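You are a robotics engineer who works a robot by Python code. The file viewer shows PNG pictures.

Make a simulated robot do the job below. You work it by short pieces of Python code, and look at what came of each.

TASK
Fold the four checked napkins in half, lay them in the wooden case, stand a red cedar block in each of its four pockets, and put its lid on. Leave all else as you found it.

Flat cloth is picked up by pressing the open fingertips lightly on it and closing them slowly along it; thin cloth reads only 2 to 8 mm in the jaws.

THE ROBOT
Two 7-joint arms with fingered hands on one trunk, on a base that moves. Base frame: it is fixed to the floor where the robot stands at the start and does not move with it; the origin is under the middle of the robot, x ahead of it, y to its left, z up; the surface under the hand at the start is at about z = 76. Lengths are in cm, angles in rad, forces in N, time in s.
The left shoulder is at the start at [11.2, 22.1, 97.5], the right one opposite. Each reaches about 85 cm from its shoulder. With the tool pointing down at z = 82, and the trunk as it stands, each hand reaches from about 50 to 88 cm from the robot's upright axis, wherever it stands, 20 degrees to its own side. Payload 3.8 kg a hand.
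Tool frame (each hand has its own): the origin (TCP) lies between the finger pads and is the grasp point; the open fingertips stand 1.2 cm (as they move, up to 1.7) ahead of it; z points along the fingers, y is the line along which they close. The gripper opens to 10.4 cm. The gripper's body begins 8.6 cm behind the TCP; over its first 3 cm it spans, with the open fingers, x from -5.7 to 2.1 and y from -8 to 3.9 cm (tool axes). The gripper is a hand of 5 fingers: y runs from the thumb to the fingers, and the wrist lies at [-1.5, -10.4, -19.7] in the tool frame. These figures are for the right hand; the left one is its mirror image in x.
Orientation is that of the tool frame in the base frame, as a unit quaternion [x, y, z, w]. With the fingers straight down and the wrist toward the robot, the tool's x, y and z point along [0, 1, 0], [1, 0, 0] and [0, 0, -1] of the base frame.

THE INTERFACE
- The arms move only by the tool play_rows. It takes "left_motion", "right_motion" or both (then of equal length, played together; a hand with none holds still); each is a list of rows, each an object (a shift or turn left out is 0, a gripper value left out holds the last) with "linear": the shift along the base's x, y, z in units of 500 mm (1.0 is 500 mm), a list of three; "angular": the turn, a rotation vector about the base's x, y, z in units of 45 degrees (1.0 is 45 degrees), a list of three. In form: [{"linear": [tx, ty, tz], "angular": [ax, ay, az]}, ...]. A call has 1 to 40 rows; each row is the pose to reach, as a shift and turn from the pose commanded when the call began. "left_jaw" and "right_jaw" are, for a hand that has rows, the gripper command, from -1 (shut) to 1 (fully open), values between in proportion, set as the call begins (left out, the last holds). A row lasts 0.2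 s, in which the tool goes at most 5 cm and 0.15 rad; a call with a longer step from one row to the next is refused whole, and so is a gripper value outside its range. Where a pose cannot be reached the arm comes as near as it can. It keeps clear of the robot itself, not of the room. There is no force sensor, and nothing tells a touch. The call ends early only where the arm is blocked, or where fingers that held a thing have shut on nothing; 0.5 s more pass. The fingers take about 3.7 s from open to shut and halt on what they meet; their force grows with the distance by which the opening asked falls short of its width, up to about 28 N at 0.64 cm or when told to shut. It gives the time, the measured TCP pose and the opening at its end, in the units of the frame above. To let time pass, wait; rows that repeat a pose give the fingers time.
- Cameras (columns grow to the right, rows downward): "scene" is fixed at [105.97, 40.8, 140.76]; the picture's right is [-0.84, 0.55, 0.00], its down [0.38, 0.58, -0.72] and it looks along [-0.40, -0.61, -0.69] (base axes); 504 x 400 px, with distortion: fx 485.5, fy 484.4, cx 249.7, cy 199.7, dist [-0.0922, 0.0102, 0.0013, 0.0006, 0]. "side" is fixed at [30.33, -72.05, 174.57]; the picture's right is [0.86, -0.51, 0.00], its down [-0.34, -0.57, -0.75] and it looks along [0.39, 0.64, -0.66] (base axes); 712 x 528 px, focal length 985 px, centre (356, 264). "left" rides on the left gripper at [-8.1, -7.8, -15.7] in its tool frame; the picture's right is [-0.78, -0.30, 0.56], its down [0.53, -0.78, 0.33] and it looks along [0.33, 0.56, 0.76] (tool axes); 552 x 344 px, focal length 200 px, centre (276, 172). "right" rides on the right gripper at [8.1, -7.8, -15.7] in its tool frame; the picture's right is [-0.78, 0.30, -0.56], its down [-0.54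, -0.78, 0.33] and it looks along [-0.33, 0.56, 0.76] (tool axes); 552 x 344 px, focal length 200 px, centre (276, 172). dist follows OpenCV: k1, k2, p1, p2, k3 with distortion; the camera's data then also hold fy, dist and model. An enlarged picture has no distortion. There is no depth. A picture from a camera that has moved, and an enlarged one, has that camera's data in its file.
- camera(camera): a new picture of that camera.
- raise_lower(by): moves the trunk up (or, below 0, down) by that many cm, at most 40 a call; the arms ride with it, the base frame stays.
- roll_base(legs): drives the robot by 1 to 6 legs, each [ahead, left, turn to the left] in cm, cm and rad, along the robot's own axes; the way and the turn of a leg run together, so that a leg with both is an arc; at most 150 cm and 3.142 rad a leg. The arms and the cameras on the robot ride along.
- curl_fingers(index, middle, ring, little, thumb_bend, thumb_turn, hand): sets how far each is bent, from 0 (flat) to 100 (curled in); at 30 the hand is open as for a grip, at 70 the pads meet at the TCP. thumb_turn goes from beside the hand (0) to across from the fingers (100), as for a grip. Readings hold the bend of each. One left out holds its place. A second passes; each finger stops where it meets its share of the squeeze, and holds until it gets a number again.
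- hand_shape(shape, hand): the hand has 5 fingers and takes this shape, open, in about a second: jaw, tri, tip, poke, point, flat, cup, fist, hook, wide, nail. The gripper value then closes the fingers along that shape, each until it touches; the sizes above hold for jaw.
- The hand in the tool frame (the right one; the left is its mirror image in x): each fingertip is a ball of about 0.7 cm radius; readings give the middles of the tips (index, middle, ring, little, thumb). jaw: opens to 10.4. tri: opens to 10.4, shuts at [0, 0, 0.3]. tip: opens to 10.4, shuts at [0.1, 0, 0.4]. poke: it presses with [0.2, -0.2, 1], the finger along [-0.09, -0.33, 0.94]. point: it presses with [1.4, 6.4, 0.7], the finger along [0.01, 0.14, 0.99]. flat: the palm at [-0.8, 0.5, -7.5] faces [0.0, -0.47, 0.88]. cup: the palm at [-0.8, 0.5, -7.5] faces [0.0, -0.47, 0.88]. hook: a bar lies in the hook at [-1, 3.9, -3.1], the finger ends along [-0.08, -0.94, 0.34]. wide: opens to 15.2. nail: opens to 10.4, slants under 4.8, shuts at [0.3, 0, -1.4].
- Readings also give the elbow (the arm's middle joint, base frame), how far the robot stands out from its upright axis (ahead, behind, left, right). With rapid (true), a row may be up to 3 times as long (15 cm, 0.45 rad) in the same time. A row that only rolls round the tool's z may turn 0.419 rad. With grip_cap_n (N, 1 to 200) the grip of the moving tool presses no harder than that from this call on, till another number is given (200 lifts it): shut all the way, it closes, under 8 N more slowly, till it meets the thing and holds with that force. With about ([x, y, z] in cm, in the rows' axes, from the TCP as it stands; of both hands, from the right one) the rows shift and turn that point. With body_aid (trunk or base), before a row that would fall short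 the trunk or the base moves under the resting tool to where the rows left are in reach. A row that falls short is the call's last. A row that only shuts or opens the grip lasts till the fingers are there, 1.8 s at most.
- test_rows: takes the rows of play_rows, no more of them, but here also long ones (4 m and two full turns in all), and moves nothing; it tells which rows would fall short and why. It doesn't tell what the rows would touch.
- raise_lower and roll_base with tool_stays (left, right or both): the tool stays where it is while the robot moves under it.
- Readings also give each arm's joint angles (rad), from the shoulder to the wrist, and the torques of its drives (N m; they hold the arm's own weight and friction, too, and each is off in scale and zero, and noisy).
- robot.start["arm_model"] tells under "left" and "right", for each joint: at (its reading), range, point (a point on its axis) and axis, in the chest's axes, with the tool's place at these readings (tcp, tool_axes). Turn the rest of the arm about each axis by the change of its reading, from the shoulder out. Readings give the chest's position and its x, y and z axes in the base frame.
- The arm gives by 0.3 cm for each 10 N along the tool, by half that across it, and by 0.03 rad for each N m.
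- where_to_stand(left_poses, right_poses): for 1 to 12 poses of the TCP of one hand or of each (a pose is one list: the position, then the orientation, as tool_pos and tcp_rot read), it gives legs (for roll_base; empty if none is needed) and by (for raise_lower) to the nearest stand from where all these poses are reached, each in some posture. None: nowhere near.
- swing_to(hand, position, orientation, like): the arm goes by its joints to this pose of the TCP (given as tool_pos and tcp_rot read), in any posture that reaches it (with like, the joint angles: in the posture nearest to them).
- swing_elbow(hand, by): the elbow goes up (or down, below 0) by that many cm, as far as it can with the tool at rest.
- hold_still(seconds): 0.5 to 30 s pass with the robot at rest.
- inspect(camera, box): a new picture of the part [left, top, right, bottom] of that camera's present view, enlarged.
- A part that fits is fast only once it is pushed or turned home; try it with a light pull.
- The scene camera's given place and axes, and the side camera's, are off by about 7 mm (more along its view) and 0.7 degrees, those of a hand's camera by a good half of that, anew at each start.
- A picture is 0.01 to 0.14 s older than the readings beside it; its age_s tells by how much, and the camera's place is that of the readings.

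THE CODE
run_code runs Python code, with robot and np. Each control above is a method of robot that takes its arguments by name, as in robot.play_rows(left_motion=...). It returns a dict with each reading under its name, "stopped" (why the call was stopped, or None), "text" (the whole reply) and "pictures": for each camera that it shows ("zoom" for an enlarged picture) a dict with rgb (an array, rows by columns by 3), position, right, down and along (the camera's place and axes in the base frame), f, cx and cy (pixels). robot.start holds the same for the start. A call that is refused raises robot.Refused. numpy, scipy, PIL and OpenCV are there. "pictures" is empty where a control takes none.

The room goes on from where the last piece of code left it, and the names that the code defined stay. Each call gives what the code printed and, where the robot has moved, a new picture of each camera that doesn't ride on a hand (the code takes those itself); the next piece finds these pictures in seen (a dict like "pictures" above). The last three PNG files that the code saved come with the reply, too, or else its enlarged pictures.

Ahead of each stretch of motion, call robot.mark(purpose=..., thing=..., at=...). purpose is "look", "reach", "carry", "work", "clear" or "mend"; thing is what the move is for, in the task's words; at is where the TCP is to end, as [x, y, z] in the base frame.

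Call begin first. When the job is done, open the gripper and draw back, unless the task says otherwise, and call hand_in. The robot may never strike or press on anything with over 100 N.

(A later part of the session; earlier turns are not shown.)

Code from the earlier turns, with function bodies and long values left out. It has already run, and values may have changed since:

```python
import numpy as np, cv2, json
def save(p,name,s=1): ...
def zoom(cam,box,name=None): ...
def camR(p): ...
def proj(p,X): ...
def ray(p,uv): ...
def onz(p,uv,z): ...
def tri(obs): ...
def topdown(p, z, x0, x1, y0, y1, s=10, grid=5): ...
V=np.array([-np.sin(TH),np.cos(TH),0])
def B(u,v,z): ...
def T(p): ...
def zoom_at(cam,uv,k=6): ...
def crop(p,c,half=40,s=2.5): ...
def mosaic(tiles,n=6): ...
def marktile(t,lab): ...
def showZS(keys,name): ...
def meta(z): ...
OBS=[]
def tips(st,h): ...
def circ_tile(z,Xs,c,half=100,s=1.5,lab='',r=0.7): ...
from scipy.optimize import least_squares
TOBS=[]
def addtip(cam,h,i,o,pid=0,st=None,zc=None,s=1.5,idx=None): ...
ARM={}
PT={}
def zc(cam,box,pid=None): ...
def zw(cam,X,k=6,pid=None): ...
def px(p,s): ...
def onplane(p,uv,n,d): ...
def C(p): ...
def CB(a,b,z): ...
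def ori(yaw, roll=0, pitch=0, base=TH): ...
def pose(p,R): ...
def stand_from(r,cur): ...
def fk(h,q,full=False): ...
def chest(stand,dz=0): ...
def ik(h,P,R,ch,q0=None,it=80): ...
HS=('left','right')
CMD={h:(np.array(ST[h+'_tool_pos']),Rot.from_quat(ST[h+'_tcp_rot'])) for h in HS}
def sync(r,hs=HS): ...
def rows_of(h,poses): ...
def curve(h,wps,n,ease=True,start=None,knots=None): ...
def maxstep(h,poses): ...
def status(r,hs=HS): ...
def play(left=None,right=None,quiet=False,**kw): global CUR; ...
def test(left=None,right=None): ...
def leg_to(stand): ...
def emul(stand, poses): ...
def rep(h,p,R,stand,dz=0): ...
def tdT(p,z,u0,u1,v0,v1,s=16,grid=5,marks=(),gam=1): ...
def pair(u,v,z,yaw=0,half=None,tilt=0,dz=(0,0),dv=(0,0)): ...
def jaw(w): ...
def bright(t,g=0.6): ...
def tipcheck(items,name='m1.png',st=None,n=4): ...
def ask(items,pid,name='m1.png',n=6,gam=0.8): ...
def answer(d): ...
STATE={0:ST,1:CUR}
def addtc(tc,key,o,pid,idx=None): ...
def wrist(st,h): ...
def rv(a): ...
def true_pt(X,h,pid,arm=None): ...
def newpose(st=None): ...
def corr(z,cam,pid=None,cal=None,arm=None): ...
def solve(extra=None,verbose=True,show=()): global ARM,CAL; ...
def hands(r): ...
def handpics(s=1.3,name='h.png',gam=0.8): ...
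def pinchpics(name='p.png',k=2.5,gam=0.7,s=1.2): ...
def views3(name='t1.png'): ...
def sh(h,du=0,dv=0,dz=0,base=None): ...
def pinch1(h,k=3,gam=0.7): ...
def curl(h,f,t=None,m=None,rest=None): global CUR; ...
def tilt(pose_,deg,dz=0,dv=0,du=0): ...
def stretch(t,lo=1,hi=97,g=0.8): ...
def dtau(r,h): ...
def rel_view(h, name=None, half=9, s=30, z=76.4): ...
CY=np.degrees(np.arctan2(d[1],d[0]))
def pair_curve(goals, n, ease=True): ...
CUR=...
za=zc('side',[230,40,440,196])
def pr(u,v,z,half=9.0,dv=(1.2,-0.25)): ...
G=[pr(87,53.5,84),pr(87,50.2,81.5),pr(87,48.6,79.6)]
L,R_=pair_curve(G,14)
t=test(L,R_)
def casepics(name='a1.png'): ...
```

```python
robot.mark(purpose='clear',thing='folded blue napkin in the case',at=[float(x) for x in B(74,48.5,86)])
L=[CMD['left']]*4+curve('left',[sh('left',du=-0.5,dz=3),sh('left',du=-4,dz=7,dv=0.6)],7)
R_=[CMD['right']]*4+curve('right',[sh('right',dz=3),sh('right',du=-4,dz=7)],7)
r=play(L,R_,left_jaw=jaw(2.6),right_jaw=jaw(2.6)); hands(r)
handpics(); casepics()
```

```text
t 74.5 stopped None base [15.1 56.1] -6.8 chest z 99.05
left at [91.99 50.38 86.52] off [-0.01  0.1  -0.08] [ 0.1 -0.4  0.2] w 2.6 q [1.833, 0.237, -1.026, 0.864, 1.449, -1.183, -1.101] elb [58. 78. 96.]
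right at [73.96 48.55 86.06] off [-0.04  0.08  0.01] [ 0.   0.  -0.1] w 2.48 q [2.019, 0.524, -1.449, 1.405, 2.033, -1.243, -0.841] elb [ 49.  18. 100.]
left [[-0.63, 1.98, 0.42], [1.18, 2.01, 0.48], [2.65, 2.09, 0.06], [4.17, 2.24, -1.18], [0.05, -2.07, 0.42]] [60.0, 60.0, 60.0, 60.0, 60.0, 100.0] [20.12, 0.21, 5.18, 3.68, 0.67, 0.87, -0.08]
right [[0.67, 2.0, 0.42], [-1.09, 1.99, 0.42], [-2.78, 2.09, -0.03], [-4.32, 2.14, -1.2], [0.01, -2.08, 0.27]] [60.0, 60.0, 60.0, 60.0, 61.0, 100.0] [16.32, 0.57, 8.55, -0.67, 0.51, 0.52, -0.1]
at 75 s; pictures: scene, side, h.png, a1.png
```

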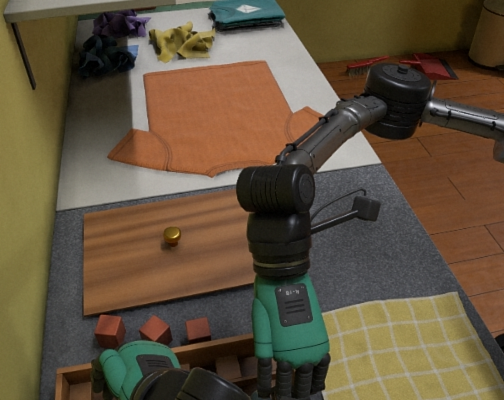

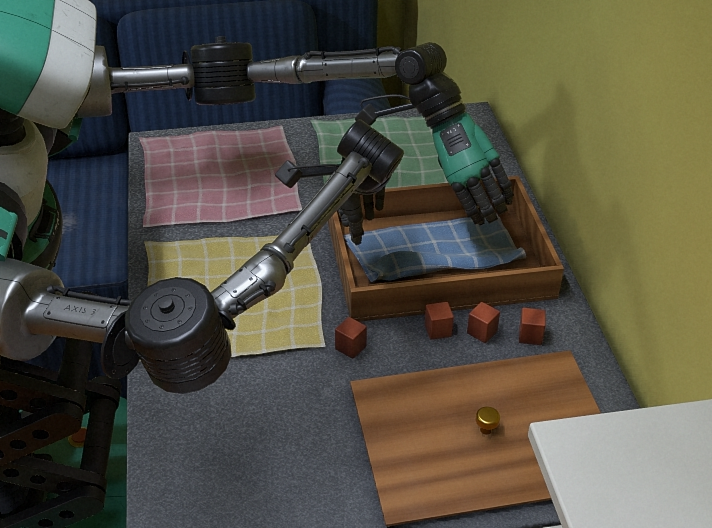

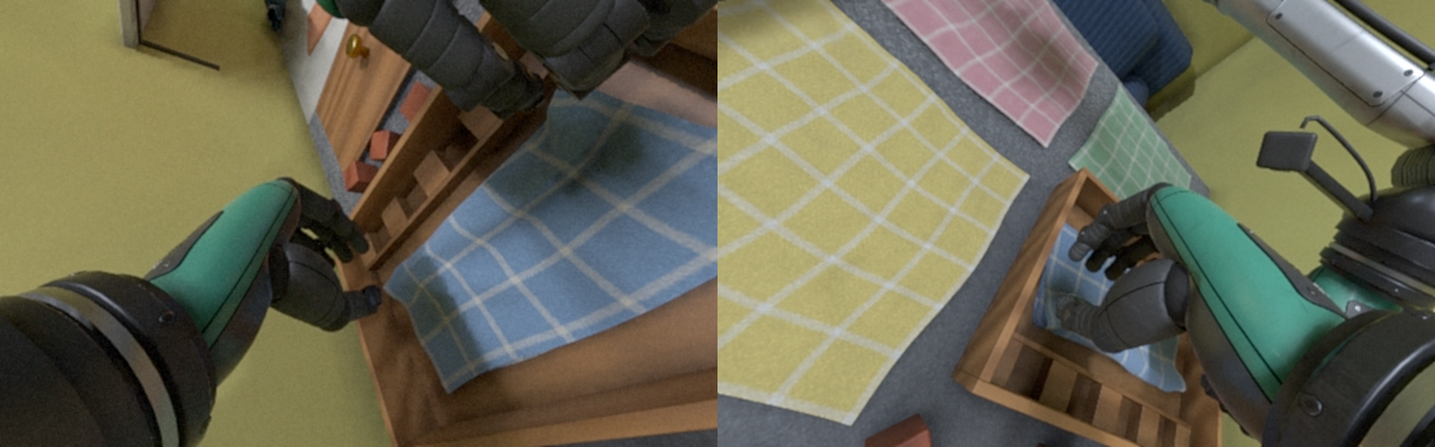

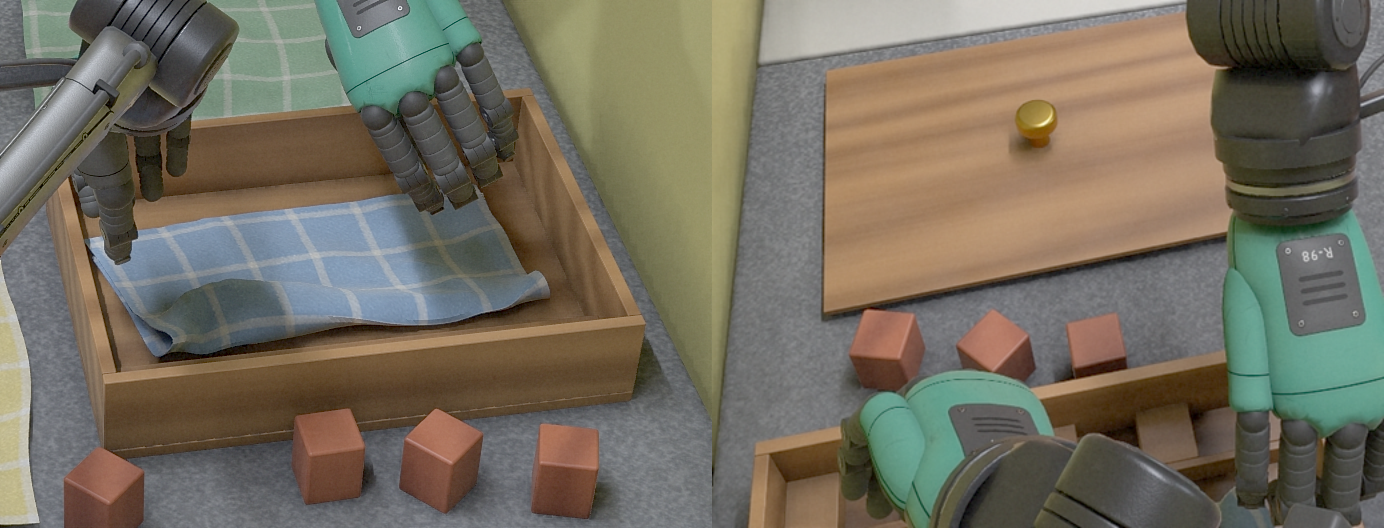

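```python
ROLL={'left':4,'right':0}; PIT={'left':2.0,'right':-2.2}
OFF={'left':np.array([0.2,0,0.0]),'right':np.array([-0.4,0.45,0.6])}   # true minus told, table frame
def land(uL,vL,uR,vR,yaw,h):
    # uL,vL / uR,vR: true spots of the middle line at the two pinches; h: height over first touch
    g=pair(0,0,0,yaw); out={}
    out['left']=(B(uL-OFF['left'][0],vL+2.3-OFF['left'][1],77.5+h),g['left'][1])
    out['right']=(B(uR-OFF['right'][0],vR-2.3-OFF['right'][1],76.85+h),g['right'][1])
    return out
YEL=(64.9,49.5,47.0,50.8,-4.0)
g=land(*YEL,1.5); g1=land(YEL[0]+4,YEL[1],YEL[2]+4,YEL[3],YEL[4],8.5)
robot.mark(purpose='reach',thing='yellow checked napkin',at=[float(x) for x in land(*YEL,0)['right'][0]])
L,R_=pair_curve([g1,g],16); print(maxstep('left',L)); t=test(L,R_); print(t[:300])
if t.startswith('every'):
    r=play(L,R_,left_jaw=jaw(7.3),right_jaw=jaw(7.3)); hands(r); FREE=r
    save(np.hstack([rel_view('left'),rel_view('right')]),'t1.png'); casepics()
```

```text
(np.float64(2.59), 0.041)
every row is in reach
left fingertips at the last pose, as now bent (base frame): [[77.4, 24.4, 78.4], [78.9, 23.7, 78.5], [80.3, 22.9, 79.0], [81.5, 22.1, 80.3], [79.6, 27.9, 78.7]]
right fingertips at the last pose, as now bent (base frame): [[61.5, 30.5, 77.9], [63.0, 29.8, 77.9], [64.6, 29.2, 78
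t 78.3 stopped None base [15.1 56.1] -6.8 chest z 99.05
left at [64.66 51.91 78.93] off [-0.04  0.11 -0.07] [ 0.1 -0.2  0.3] w 7.29 q [1.497, 0.682, -1.035, 1.962, 1.496, -1.325, -0.391] elb [53. 90. 89.]
right at [47.35 48.06 78.42] off [-0.05  0.01  0.07] [-0.5 -0.1 -0.1] w 7.57 q [1.998, 1.045, -1.588, 2.512, 1.717, -0.974, -0.182] elb [38.  7. 99.]
left [[-0.55, 4.32, 0.32], [1.11, 4.33, 0.39], [2.78, 4.38, 0.02], [4.13, 4.18, -1.17], [-0.03, -4.45, 0.34]] [42.0, 42.0, 42.0, 44.0, 42.0, 99.0] [13.78, 0.73, 6.58, 2.48, 0.36, 0.93, -0.16]
right [[0.55, 4.47, 0.37], [-1.03, 4.39, 0.44], [-2.77, 4.44, 0.17], [-4.29, 4.5, -1.4], [-0.01, -4.51, 0.35]] [42.0, 42.0, 42.0, 43.0, 41.0, 99.0] [8.97, -0.32, 6.21, -0.59, 0.13, 0.71, -0.08]
at 78 s; pictures: scene, side, t1.png, a1.png
```

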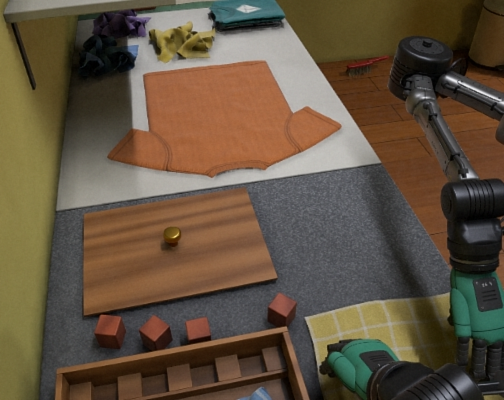

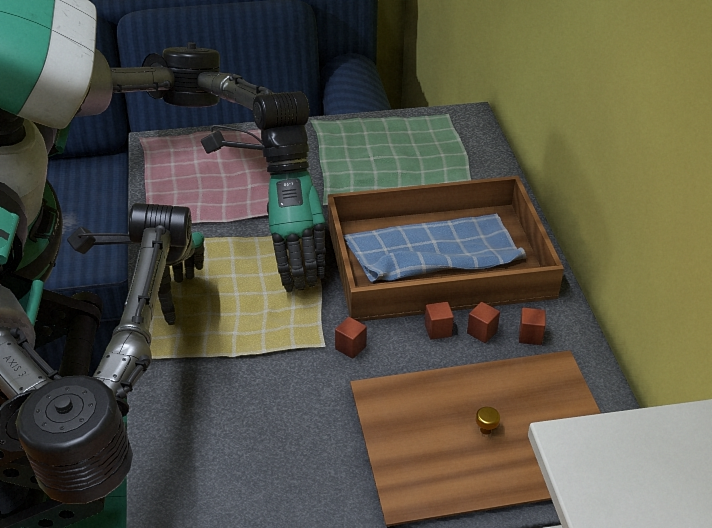

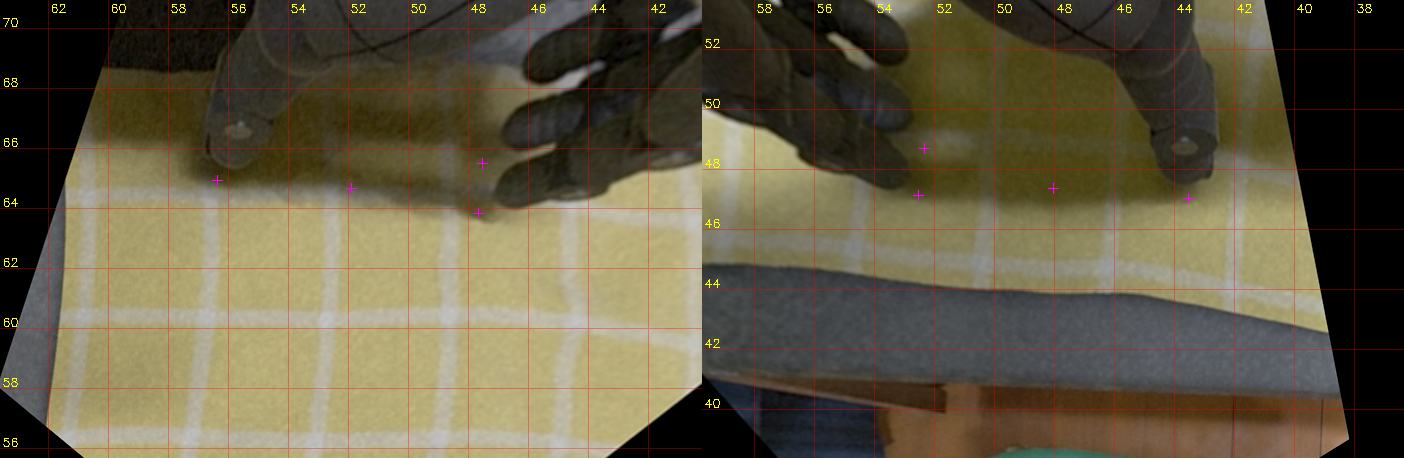

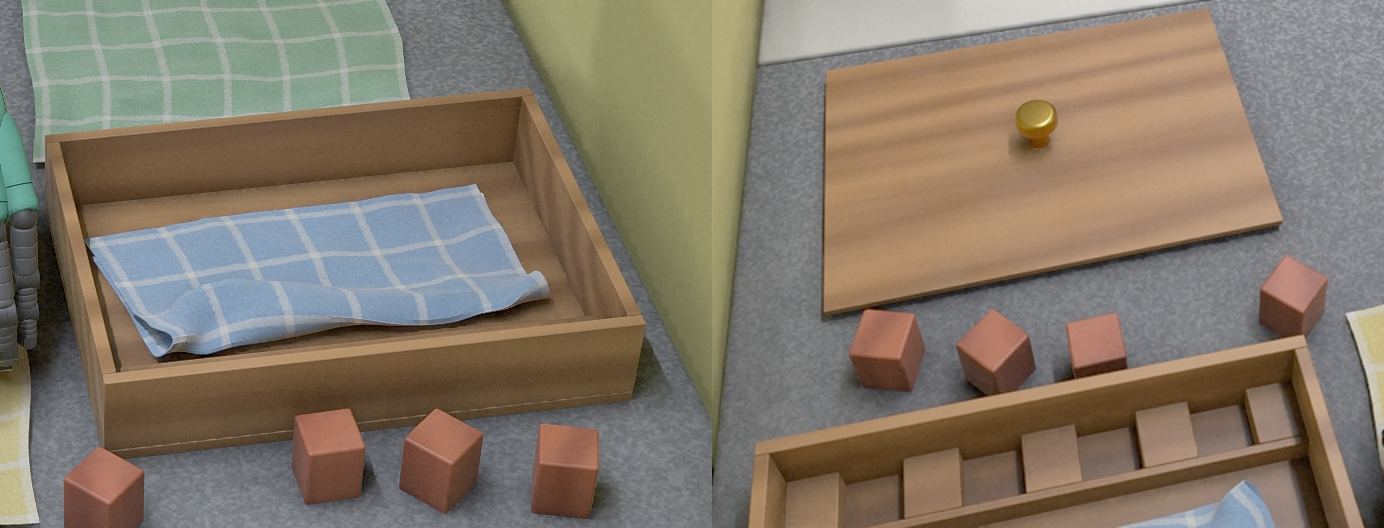

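```python
pid=newpose()
def visible(h,names,m=8):
    b=corr(robot.camera(camera=h)['pictures'][h],h); out=[]
    for n in names:
        d=(PT[n]-b['position'])@camR(b)[2]; uv=proj(b,PT[n])
        if d>0 and m<uv[0]<552-m and m<uv[1]<344-m:
            x=uv[0] if h=='left' else 552-uv[0]
            poly=np.array([(0,225),(110,205),(205,135),(235,135),(280,170),(245,195),(310,260),(295,285),(215,250),(165,300),(160,344),(0,344)],np.float32)
            if cv2.pointPolygonTest(poly,(float(x),float(uv[1])),False)<0: out.append((h,n))
    return out
NAMES=['yNL','yNR','yFL','yFR','pNR','pNL','pFL','pFR','gNL','cnr','cnl','cfr','cfl','lidA','lidB','lidC','lidD']
it=visible('left',NAMES)+visible('right',NAMES); print(it)
ask(it,pid)
```

```text
Traceback (most recent call last):
  File "code47", line 13, in <module>
    it=visible('left',NAMES)+visible('right',NAMES); print(it)
       ~~~~~~~^^^^^^^^^^^^^^
  File "code47", line 6, in visible
    d=(PT[n]-b['position'])@camR(b)[2]; uv=proj(b,PT[n])
       ~~^^^
KeyError: 'gNL'
at 78 s; pictures: none, as the robot has not moved
```

```python
for o in OBS:
    if o[2]=='gNL': PT['gNL']=onz(corr(o[3],'side'),o[4],76.42)
it=visible('left',NAMES)+visible('right',NAMES); print(it)
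ask(it,pid)
def locate(h,pid,extra_tips=True):
    ob=[o for o in OBS if o[0]==h and o[1]==pid]; tb=[t for t in TOBS if t[1]==h and t[2]==pid]
    def res(a):
        arm={(h,pid):a}; r=[]
        for cam,_,n,z,uv in ob:
            q=corr(z,cam,pid,None,arm); r+=list((proj(q,PT[n])-uv)*np.linalg.norm(PT[n]-q['position'])/z['f']/0.07)
        for cam,_,_,X,z,uv in tb:
            q=corr(z,cam,pid,None,arm); Xa=true_pt(X,h,pid,arm); r+=list((proj(q,Xa)-uv)*np.linalg.norm(Xa-q['position'])/z['f']/0.1)
        return np.r_[r,a[:3]/0.5,a[3:]/0.02]
    s=least_squares(res,np.zeros(6),loss='soft_l1',x_scale='jac'); ARM[h,pid]=s.x
    X=np.array(STATE[pid][h+'_tool_pos']); o=T(true_pt(X,h,pid)-X)
    print(h,'tcp off',np.round(o,2),'rot',np.round(np.degrees(T(s.x[3:])),2),'res',np.round(s.fun[:-6],1)); return o
```

```text
[('left', 'yFL'), ('left', 'yFR'), ('left', 'lidA'), ('left', 'lidC'), ('left', 'lidD'), ('right', 'yNL'), ('right', 'yNR'), ('right', 'pNR'), ('right', 'pFL'), ('right', 'gNL'), ('right', 'cnl')]
at 78 s; pictures: m1.png
```

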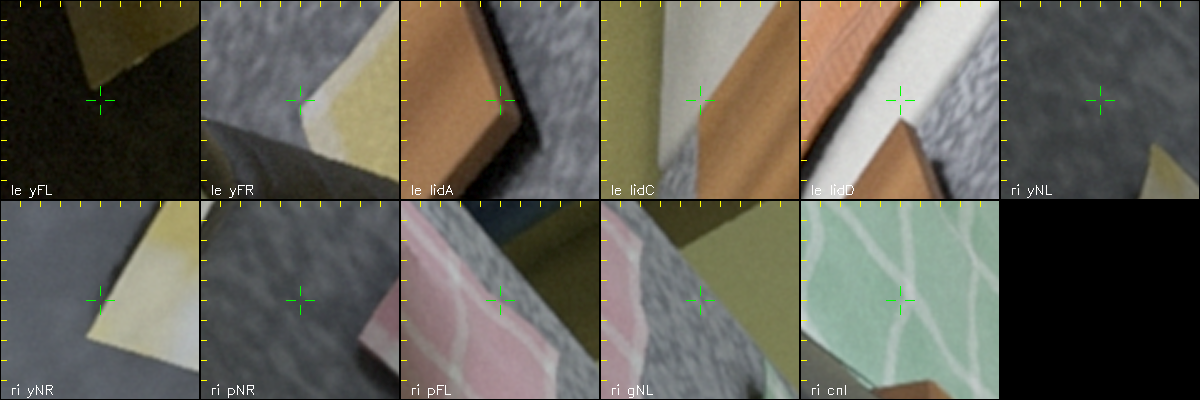

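```python
answer({('left','yFL'):(-8,-10),('left','yFR'):(0,12),('left','lidA'):(9,12),('left','lidC'):(-1,15),('left','lidD'):(1,19),
('right','yNL'):(54,44),('right','yNR'):(-14,37),('right','pNR'):(57,39),('right','pFL'):(58,53),('right','gNL'):(68,63)})
for h in HS:
    locate(h,pid); print(T(true_pt(tips(CUR,h),h,pid))[[0,1,4]])
def rel_view(h,pid,name=None,half=8,s=28,z=76.42):
    b=robot.camera(camera=h)['pictures'][h]; zz=corr(zoom_at(h,proj(b,np.array(CUR[h+'_tool_pos'])),1.5),h,pid)
    c=T(true_pt(np.array(CUR[h+'_tool_pos']),h,pid)); X=T(true_pt(tips(CUR,h),h,pid))
    im=tdT(zz,z,c[0]-half,c[0]+half*.7,c[1]-half*1.5,c[1]+half*1.5,s,grid=2,marks=[X[0],X[1],X[4],c],gam=0.7)
    if name: save(im,name)
    return im
save(np.hstack([rel_view('left',pid),rel_view('right',pid)]),'t1.png')
```

```text
left tcp off [-0.1   0.1   0.15] rot [-0.21  0.26 -0.35] res [ 0.8  0.1 -0.2 -0.2 -2.4  0.4  0.2 -0.8  0.1  0.5]
[[63.731 47.752 78.578]
 [65.387 47.623 78.624]
 [64.868 56.458 78.878]]
right tcp off [-0.31  0.35 -0.18] rot [-0.26  0.49  1.86] res [-0.1 -0.8 -0.   0.   0.1  0.7  2.4  1.6 -1.8 -2. ]
[[46.655 52.87  77.643]
 [48.23  52.725 77.567]
 [46.868 43.888 78.123]]
at 78 s; pictures: t1.png
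```

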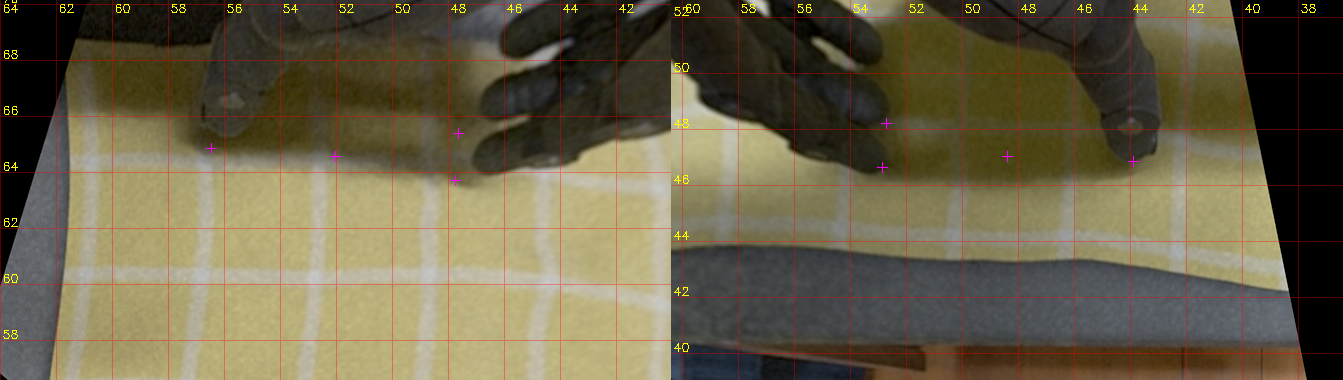

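```python
def meas(h): return (np.array(CUR[h+'_tool_pos']),CMD[h][1])
tL=sh('left',dv=-0.7,dz=-1.8,base=meas('left')); tR=sh('right',dv=-0.2,dz=-0.82,base=meas('right'))
r=play(curve('left',[sh('left',dz=0.6,base=tL),tL],6),curve('right',[sh('right',dz=0.4,base=tR),tR],6))
for h in HS: dtau(r,h)
```

```text
t 79.9 stopped None base [15.1 56.1] -6.8 chest z 99.07
left at [64.66 51.25 77.5 ] off [-0.01  0.04  0.37] [-0.6 -0.2  0.3] w 7.25 q [1.468, 0.672, -1.051, 1.955, 1.466, -1.292, -0.4] elb [53. 90. 88.]
right at [47.29 47.95 77.66] off [-0.06  0.09  0.06] [-0.5 -0.1 -0.1] w 7.57 q [1.981, 1.051, -1.604, 2.512, 1.691, -0.963, -0.187] elb [38.  7. 98.]
   dtau [-3.9   1.07 -3.16 -0.4  -0.19 -0.73 -0.07] tips z [77.04 77.09 77.58 78.87 77.27]
   dtau [-0.25 -0.03 -0.13  0.47 -0.04  0.    0.01] tips z [77.08 77.02 77.29 78.86 77.52]
at 80 s; pictures: scene, side
```

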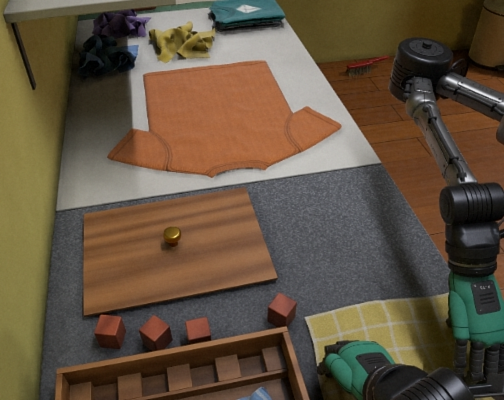

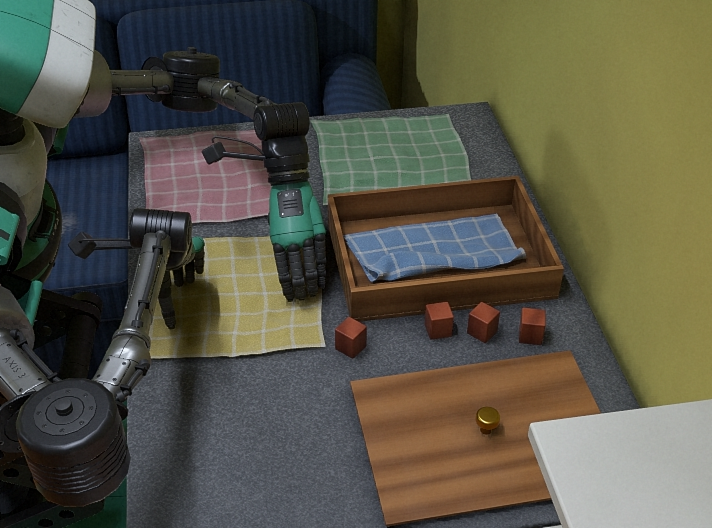

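```python
def settle(want=0.16,step=0.25,hs=HS,tries=4):
    # feel down by the arm's give until each hand presses lightly
    for k in range(tries):
        d={}
        for h in hs:
            off=CUR[h+'_tool_pos'][2]-CMD[h][0][2]
            dt=np.array(CUR[h+'_joint torques'])-FREE[h+'_joint torques']
            touch=off>0.09 and (dt[0]+dt[2])<-1.2
            print(h,'off',round(off,2),'dtau',np.round(dt,2),'touch',touch)
            if not touch: d[h]=-step
            elif abs(off-want)>0.07: d[h]=off-want
        if not d: return True
        play(*[[sh(h,dz=d[h])]*2 if h in d else None for h in HS],quiet=True)
    return False
print(settle())
for h in HS: dtau(CUR,h)
```

```text
left off 0.37 dtau [-3.9   1.07 -3.16 -0.4  -0.19 -0.73 -0.07] touch True
right off 0.06 dtau [-0.25 -0.03 -0.13  0.47 -0.04  0.    0.01] touch False
left off 0.19 dtau [-2.5   0.04 -2.48  0.17 -0.05 -0.55  0.02] touch True
right off 0.07 dtau [-1.29  0.52 -1.    0.91 -0.09 -0.29 -0.03] touch False
left off 0.19 dtau [-2.33  0.38 -2.32  0.31 -0.04 -0.46 -0.01] touch True
right off 0.23 dtau [-1.99  0.63 -2.04  0.38 -0.28 -0.73 -0.07] touch True
True
   dtau [-2.33  0.38 -2.32  0.31 -0.04 -0.46 -0.01] tips z [77.   77.1  77.6  78.89 77.32]
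   dtau [-1.99  0.63 -2.04  0.38 -0.28 -0.73 -0.07] tips z [76.76 76.8  77.02 78.59 77.14]
at 82 s; pictures: scene, side
```

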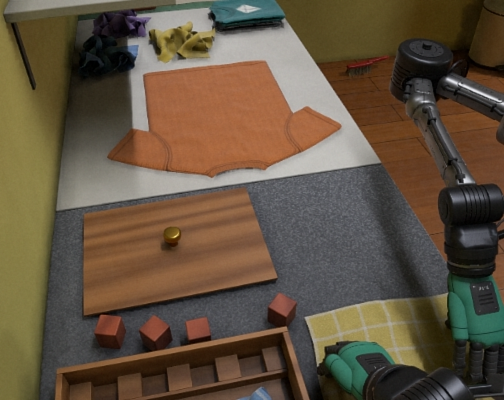

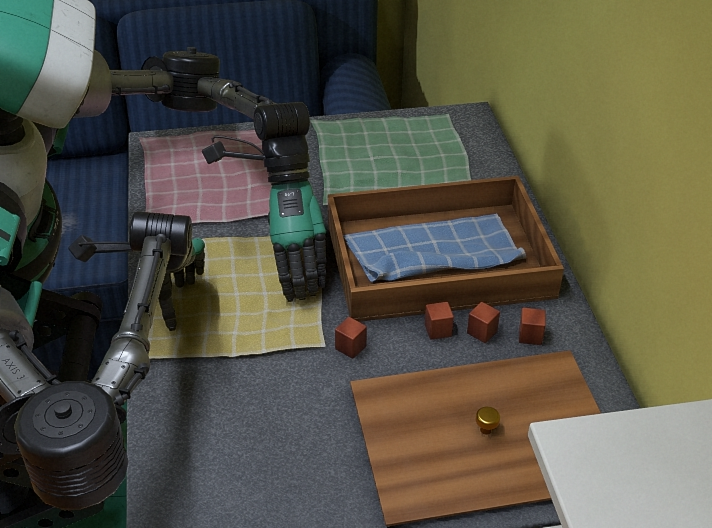

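```python
robot.mark(purpose='work',thing='yellow checked napkin: pinch its middle line to fold it in half',at=[float(x) for x in CMD['right'][0]])
r=curl('right',66,59); dtau(r,'right')
r=curl('left',66,59); dtau(r,'left')
import time; time.sleep(0.6)
pinchpics(k=3); save(bright(np.asarray(zc('side',[130,210,350,375])['rgb'])),'a1.png',1.2)
```

```text
curl right 66 t 83.3 None off [-0.03  0.43  0.49] w 2.07 [[0.61, 1.19, 0.42], [-1.17, 3.87, 0.77], [-2.77, 1.3, 0.02], [-4.31, 1.71, -1.03], [0.25, -2.33, 0.34]] [65.0, 45.0, 66.0, 63.0, 59.0, 99.0] [5.98, 1.03, 1.76, -0.74, -0.46, -2.34, -0.06]
   dtau [-2.99  1.35 -4.45 -0.15 -0.59 -3.05  0.02] tips z [77.14 76.76 77.57 78.62 77.29]
curl left 66 t 84.6 None off [-0.07 -0.04  0.3 ] w 3.54 [[-0.61, 2.77, 0.42], [1.2, 2.43, 0.6], [2.76, 1.33, 0.04], [4.48, 2.18, -1.04], [-0.32, -2.21, 0.29]] [54.0, 55.0, 66.0, 59.0, 59.0, 99.0] [11.88, 2.89, 4.04, 1.93, -0.25, -0.53, -0.1]
   dtau [-1.9   2.16 -2.54 -0.55 -0.61 -1.46  0.06] tips z [77.1  77.07 77.77 78.95 77.39]
at 85 s; pictures: scene, side, p.png, a1.png
```

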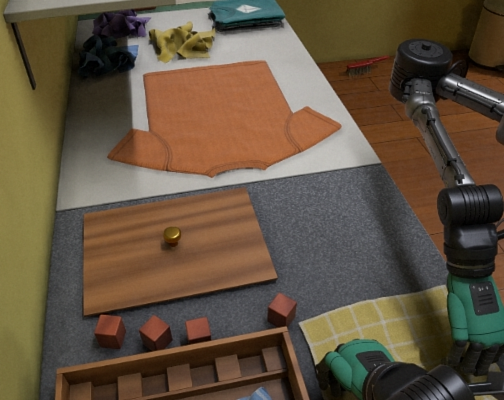

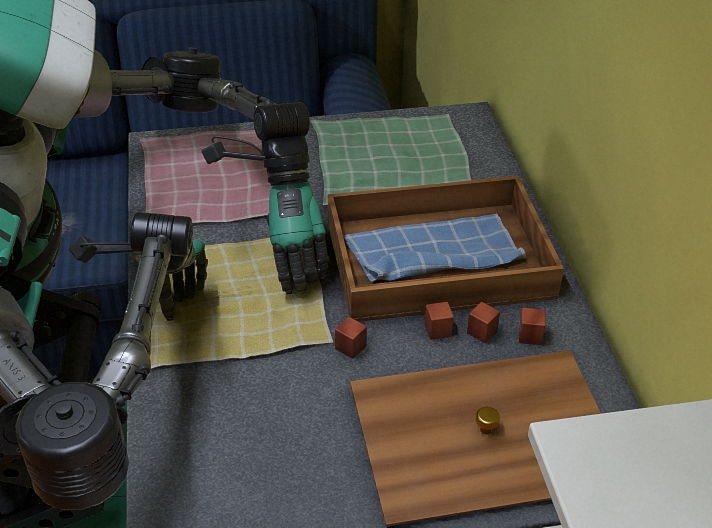

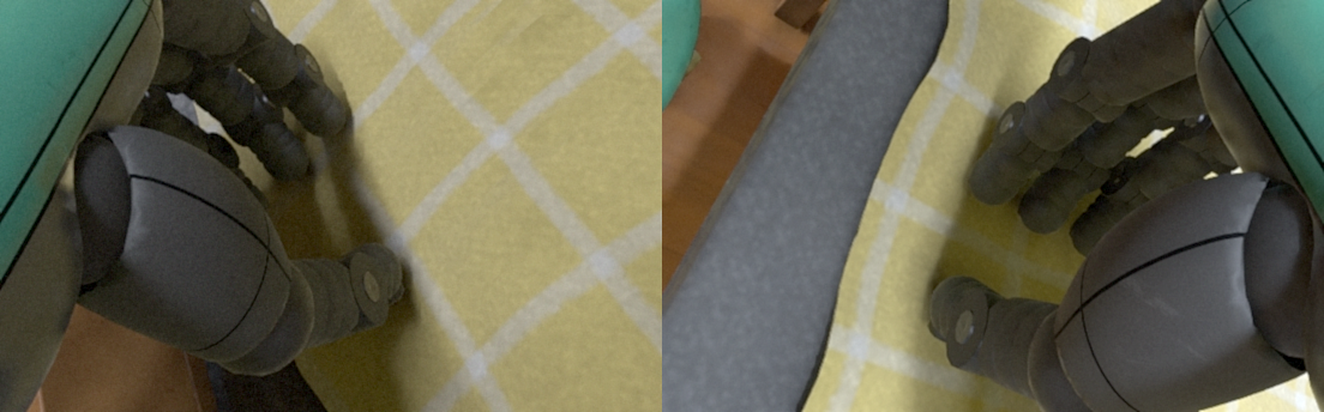

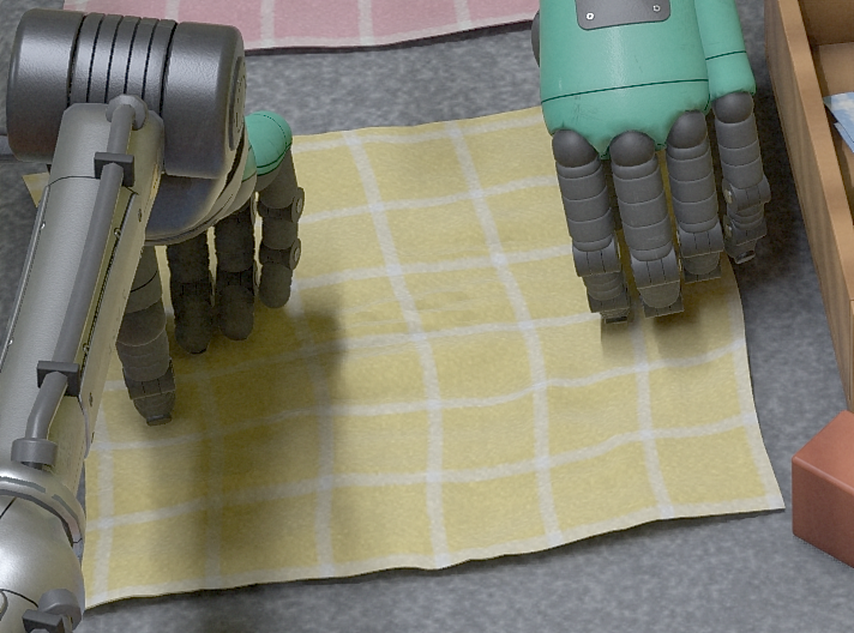

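```python
robot.mark(purpose='mend',thing='yellow checked napkin: bring the thumbs down on it too',at=[float(x) for x in CMD['right'][0]])
tL=tilt(CMD['left'],-3.2,-0.05); tR=tilt(CMD['right'],2.0,0.0)
r=play(curve('left',[tL],3),curve('right',[tR],3)); hands(r)
for h in HS: dtau(r,h)
pinchpics(k=3)
```

```text
t 85.9 stopped None base [15.1 56.1] -6.8 chest z 99.03
left at [64.62 51.31 77.49] off [-0.04  0.1   0.2 ] [ 0.1 -0.   0.1] w 3.52 q [1.438, 0.696, -1.028, 1.965, 1.487, -1.255, -0.429] elb [52. 91. 87.]
right at [47.37 47.95 77.17] off [0.02 0.09 0.07] [-0.2  0.1  0.3] w 1.98 q [1.948, 1.08, -1.606, 2.51, 1.7, -0.929, -0.239] elb [37.  7. 98.]
left [[-0.61, 2.77, 0.42], [1.13, 1.58, 0.53], [2.76, 1.33, 0.04], [4.24, 1.47, -1.27], [-0.28, -2.22, 0.34]] [54.0, 63.0, 66.0, 66.0, 59.0, 100.0] [12.48, 1.19, 4.98, 2.39, 0.15, 0.67, -0.14]
right [[0.62, 1.2, 0.42], [-1.13, 1.19, 0.39], [-2.77, 1.3, 0.02], [-4.31, 1.35, -1.24], [0.25, -2.33, 0.34]] [66.0, 66.0, 66.0, 66.0, 59.0, 99.0] [8.43, 0.01, 5.55, -0.75, -0.34, 0.45, -0.15]
   dtau [-1.3   0.46 -1.6  -0.09 -0.21 -0.26  0.02] tips z [77.08 77.07 77.68 79.1  77.09]
   dtau [-0.54  0.33 -0.66 -0.16 -0.47 -0.26 -0.07] tips z [76.74 76.77 77.13 78.38 76.85]
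at 86 s; pictures: scene, side, p.png
```

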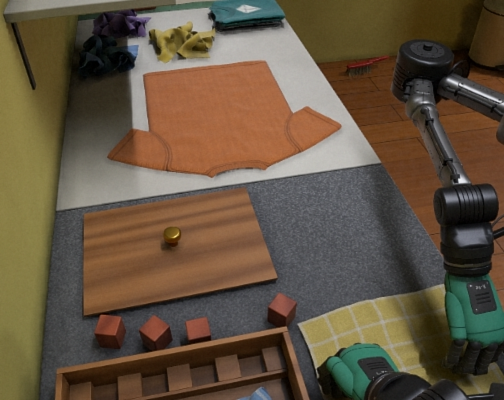

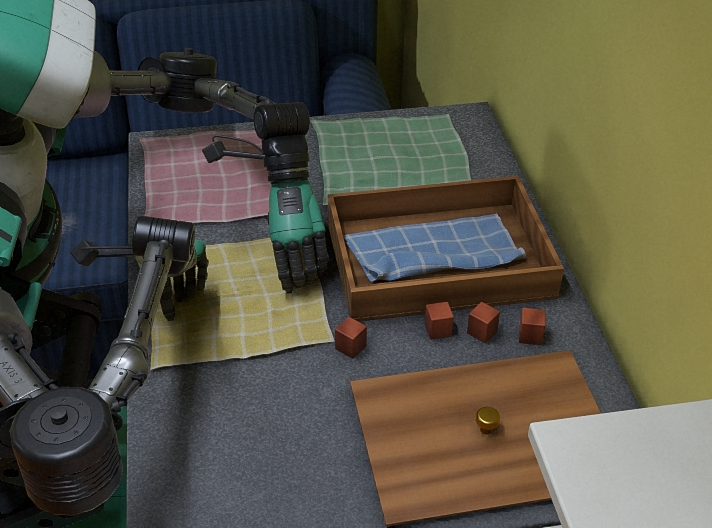

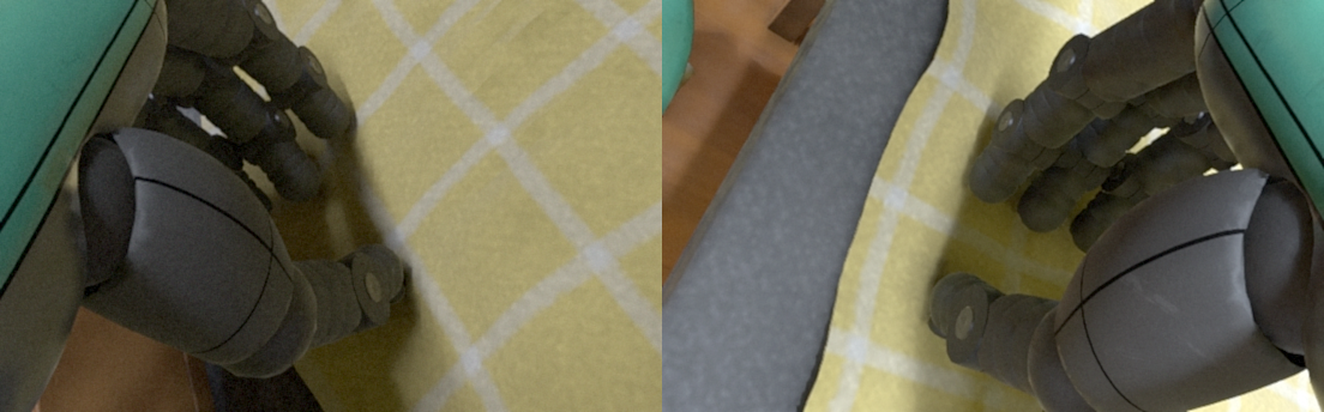

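```python
r=play(None,[sh('right',dz=-0.2)]*2,quiet=True); status(r,['right']); dtau(r,'right')
def curl1(h,**kw):
    global CUR
    r=robot.curl_fingers(hand=h,**kw); CUR=r
    print('curl',h,kw,'t',r['clock'],r['stopped'],'off',np.round(T(np.array(r[h+'_tool_pos'])-CMD[h][0]),2),'w',r[h+'_gripper_width'],r[h+'_fingertips'],r[h+'_bend'])
    return r
ims=[pinch1('right',4)]
r=curl1('right',thumb_bend=68); dtau(r,'right'); time.sleep(0.5); ims.append(pinch1('right',4))
save(np.hstack(ims),'p.png',1.2)
```

```text
t 86.7 stopped None base [15.1 56.1] -6.8 chest z 99.04
right at [47.36 48.   77.15] off [0.01 0.14 0.25] [-0.2  0.1  0.3] w 2.0 q [1.946, 1.079, -1.606, 2.508, 1.696, -0.927, -0.239] elb [37.  7. 98.]
   dtau [-1.22  0.26 -2.05 -0.43 -0.74 -0.79 -0.15] tips z [76.72 76.75 77.11 78.36 76.83]
curl right {'thumb_bend': 68} t 87.6 None off [ 0.09 -0.09  0.33] w 1.73 [[0.62, 1.2, 0.42], [-1.13, 1.19, 0.39], [-2.77, 1.3, 0.02], [-4.31, 1.35, -1.24], [0.42, -2.04, 0.45]] [66.0, 66.0, 66.0, 66.0, 68.0, 99.0]
   dtau [-2.3  -1.15 -2.76  0.68 -0.36  0.24 -0.02] tips z [76.79 76.81 77.17 78.43 76.82]
at 88 s; pictures: scene, side, p.png
```

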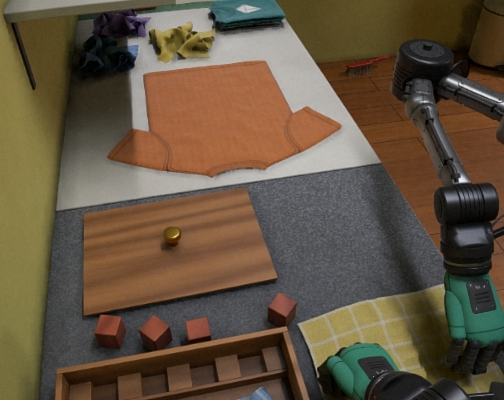

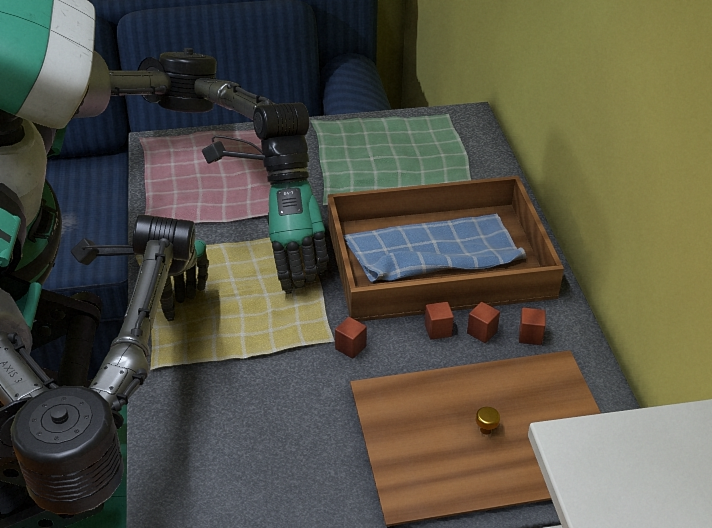

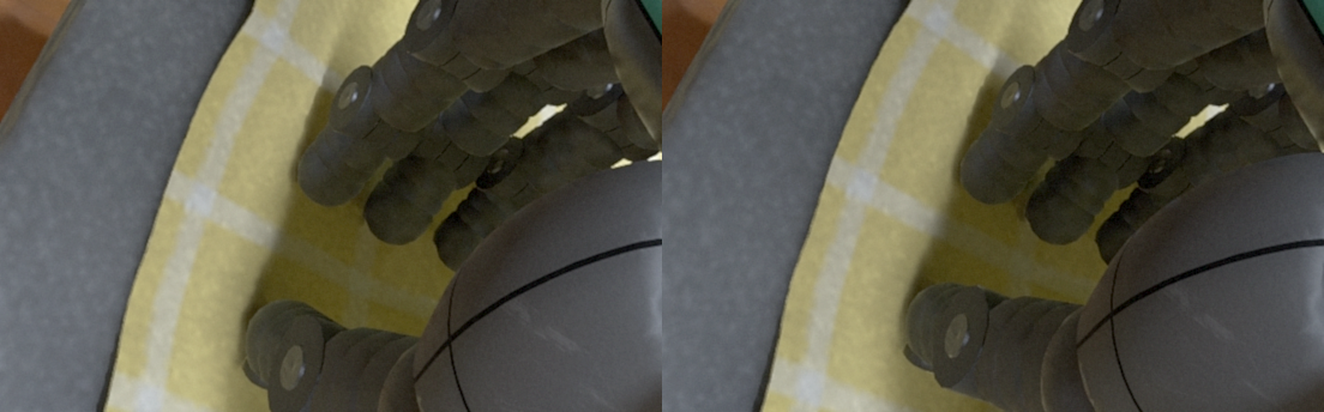

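```python
r=curl1('right',thumb_bend=80); dtau(r,'right'); time.sleep(0.5); ims=[pinch1('right',4)]
r=play(None,[sh('right',dz=0.12)]*2,quiet=True); status(r,['right']); dtau(r,'right'); print(r['right_fingertips']); time.sleep(0.5); ims.append(pinch1('right',4))
save(np.hstack(ims),'p.png',1.2)
```

```text
curl right {'thumb_bend': 80} t 88.9 None off [ 0.09 -0.03  0.25] w 0.0 [[0.56, 1.23, 0.27], [-1.13, 1.19, 0.39], [-2.77, 1.3, 0.02], [-4.31, 1.35, -1.24], [0.58, 0.27, -0.2]] [67.0, 66.0, 66.0, 66.0, 74.0, 100.0]
   dtau [-2.1   0.08 -1.76  0.68 -0.29  0.11 -0.04] tips z [76.87 76.75 77.11 78.37 77.35]
t 89.8 stopped None base [15.1 56.1] -6.8 chest z 99.0
right at [47.45 47.82 77.17] off [ 0.1  -0.04  0.15] [-0.3  0.1  0.3] w 0.0 q [1.946, 1.082, -1.604, 2.508, 1.7, -0.93, -0.243] elb [37.  7. 98.]
   dtau [-1.05 -0.65 -1.13  0.6  -0.3   0.18  0.01] tips z [76.75 76.76 77.13 78.38 77.37]
[[0.61, 1.17, 0.41], [-1.13, 1.19, 0.39], [-2.77, 1.3, 0.02], [-4.31, 1.35, -1.24], [0.58, 0.27, -0.2]]
at 90 s; pictures: scene, side, p.png
```

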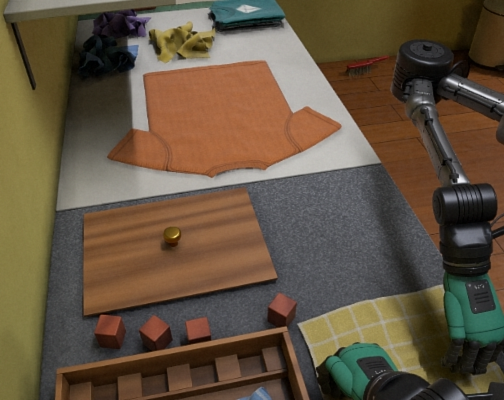

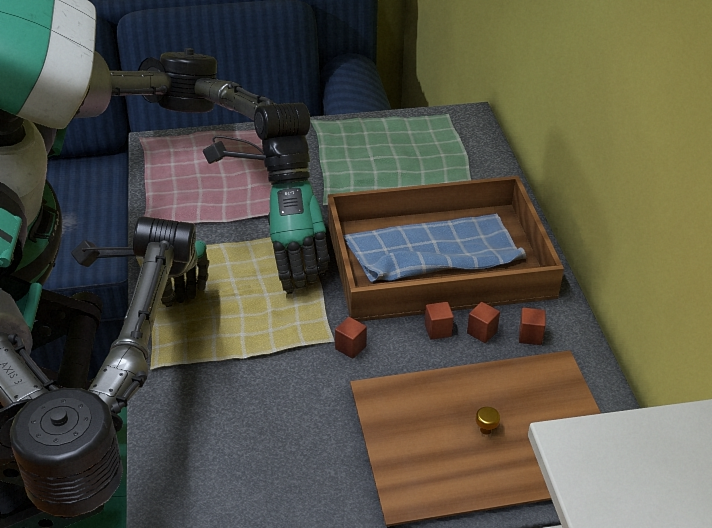

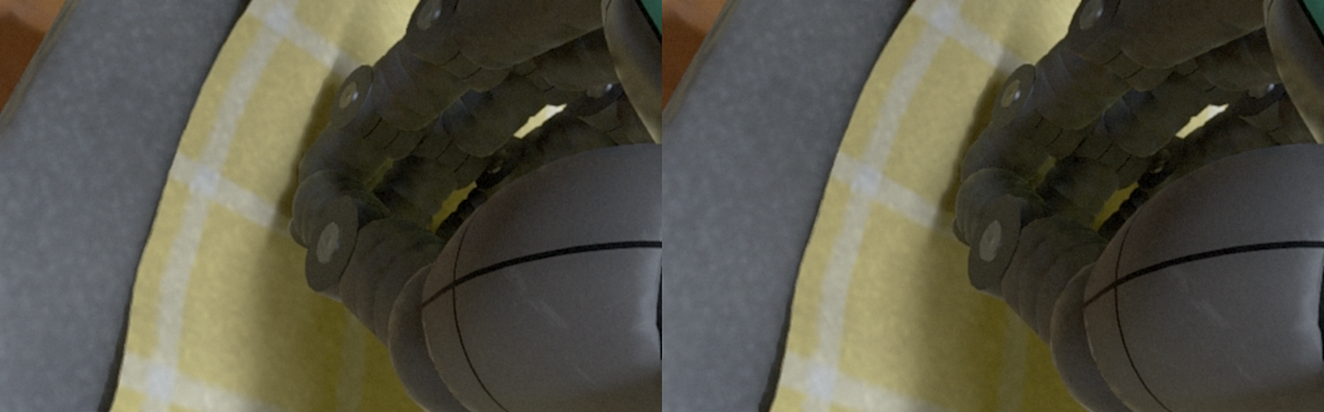

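```python
robot.mark(purpose='mend',thing='yellow checked napkin: open wide for a two-sided pinch',at=[float(x) for x in B(64.6,49.8,78.4)])
ROLL={'left':4,'right':0}; PIT={'left':-1.3,'right':-2.0}
g=pair(0,0,0,2.0)
sL=sh('left',dz=0.8); sR=sh('right',dz=0.9)
L=[sL]+curve('left',[(B(64.6,49.8,78.5),g['left'][1])],10,start=sL); R_=[sR]+curve('right',[(B(47.8,46.0,78.5),g['right'][1])],10,start=sR)
r=play(L,R_,left_jaw=jaw(8.5),right_jaw=jaw(7.3)); hands(r); FREE=r
pid0=pid; pid=newpose()
for h in HS: ARM[h,pid]=ARM[h,pid0].copy(); print(T(tips(r,h))[:,2])
save(np.hstack([rel_view('left',pid),rel_view('right',pid)]),'t1.png')
save(tdT(zc('side',[130,210,350,375]),76.42,39,73,32,66,18,grid=2),'t2.png')
```

```text
t 92.3 stopped None base [15.1 56.1] -6.8 chest z 99.02
left at [64.59 49.9  78.43] off [-0.01  0.1  -0.07] [-0.   0.1  0.1] w 8.58 q [1.459, 0.665, -1.035, 1.988, 1.408, -1.25, -0.265] elb [53. 90. 88.]
right at [47.73 45.99 78.44] off [-0.07 -0.01 -0.06] [ 0.  -0.1 -0. ] w 7.13 q [1.955, 1.114, -1.552, 2.475, 1.84, -1.019, -0.424] elb [36.  6. 98.]
left [[-0.54, 4.92, 0.34], [1.1, 4.9, 0.46], [2.74, 4.97, 0.02], [4.24, 4.86, -1.47], [-0.04, -5.07, 0.33]] [38.0, 37.0, 38.0, 39.0, 37.0, 98.0] [13.72, 0.81, 6.64, 3.13, 0.33, 1.0, -0.11]
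right [[0.57, 4.3, 0.43], [-1.12, 4.25, 0.44], [-2.7, 4.49, 0.06], [-4.26, 4.45, -1.37], [-0.01, -4.47, 0.31]] [42.0, 42.0, 42.0, 43.0, 43.0, 99.0] [8.68, 0.26, 6.27, 0.06, 0.23, 0.66, -0.03]
[78.169 78.161 78.714 80.3   77.98 ]
[77.862 77.857 78.231 79.664 78.283]
at 92 s; pictures: scene, side, t1.png, t2.png
```

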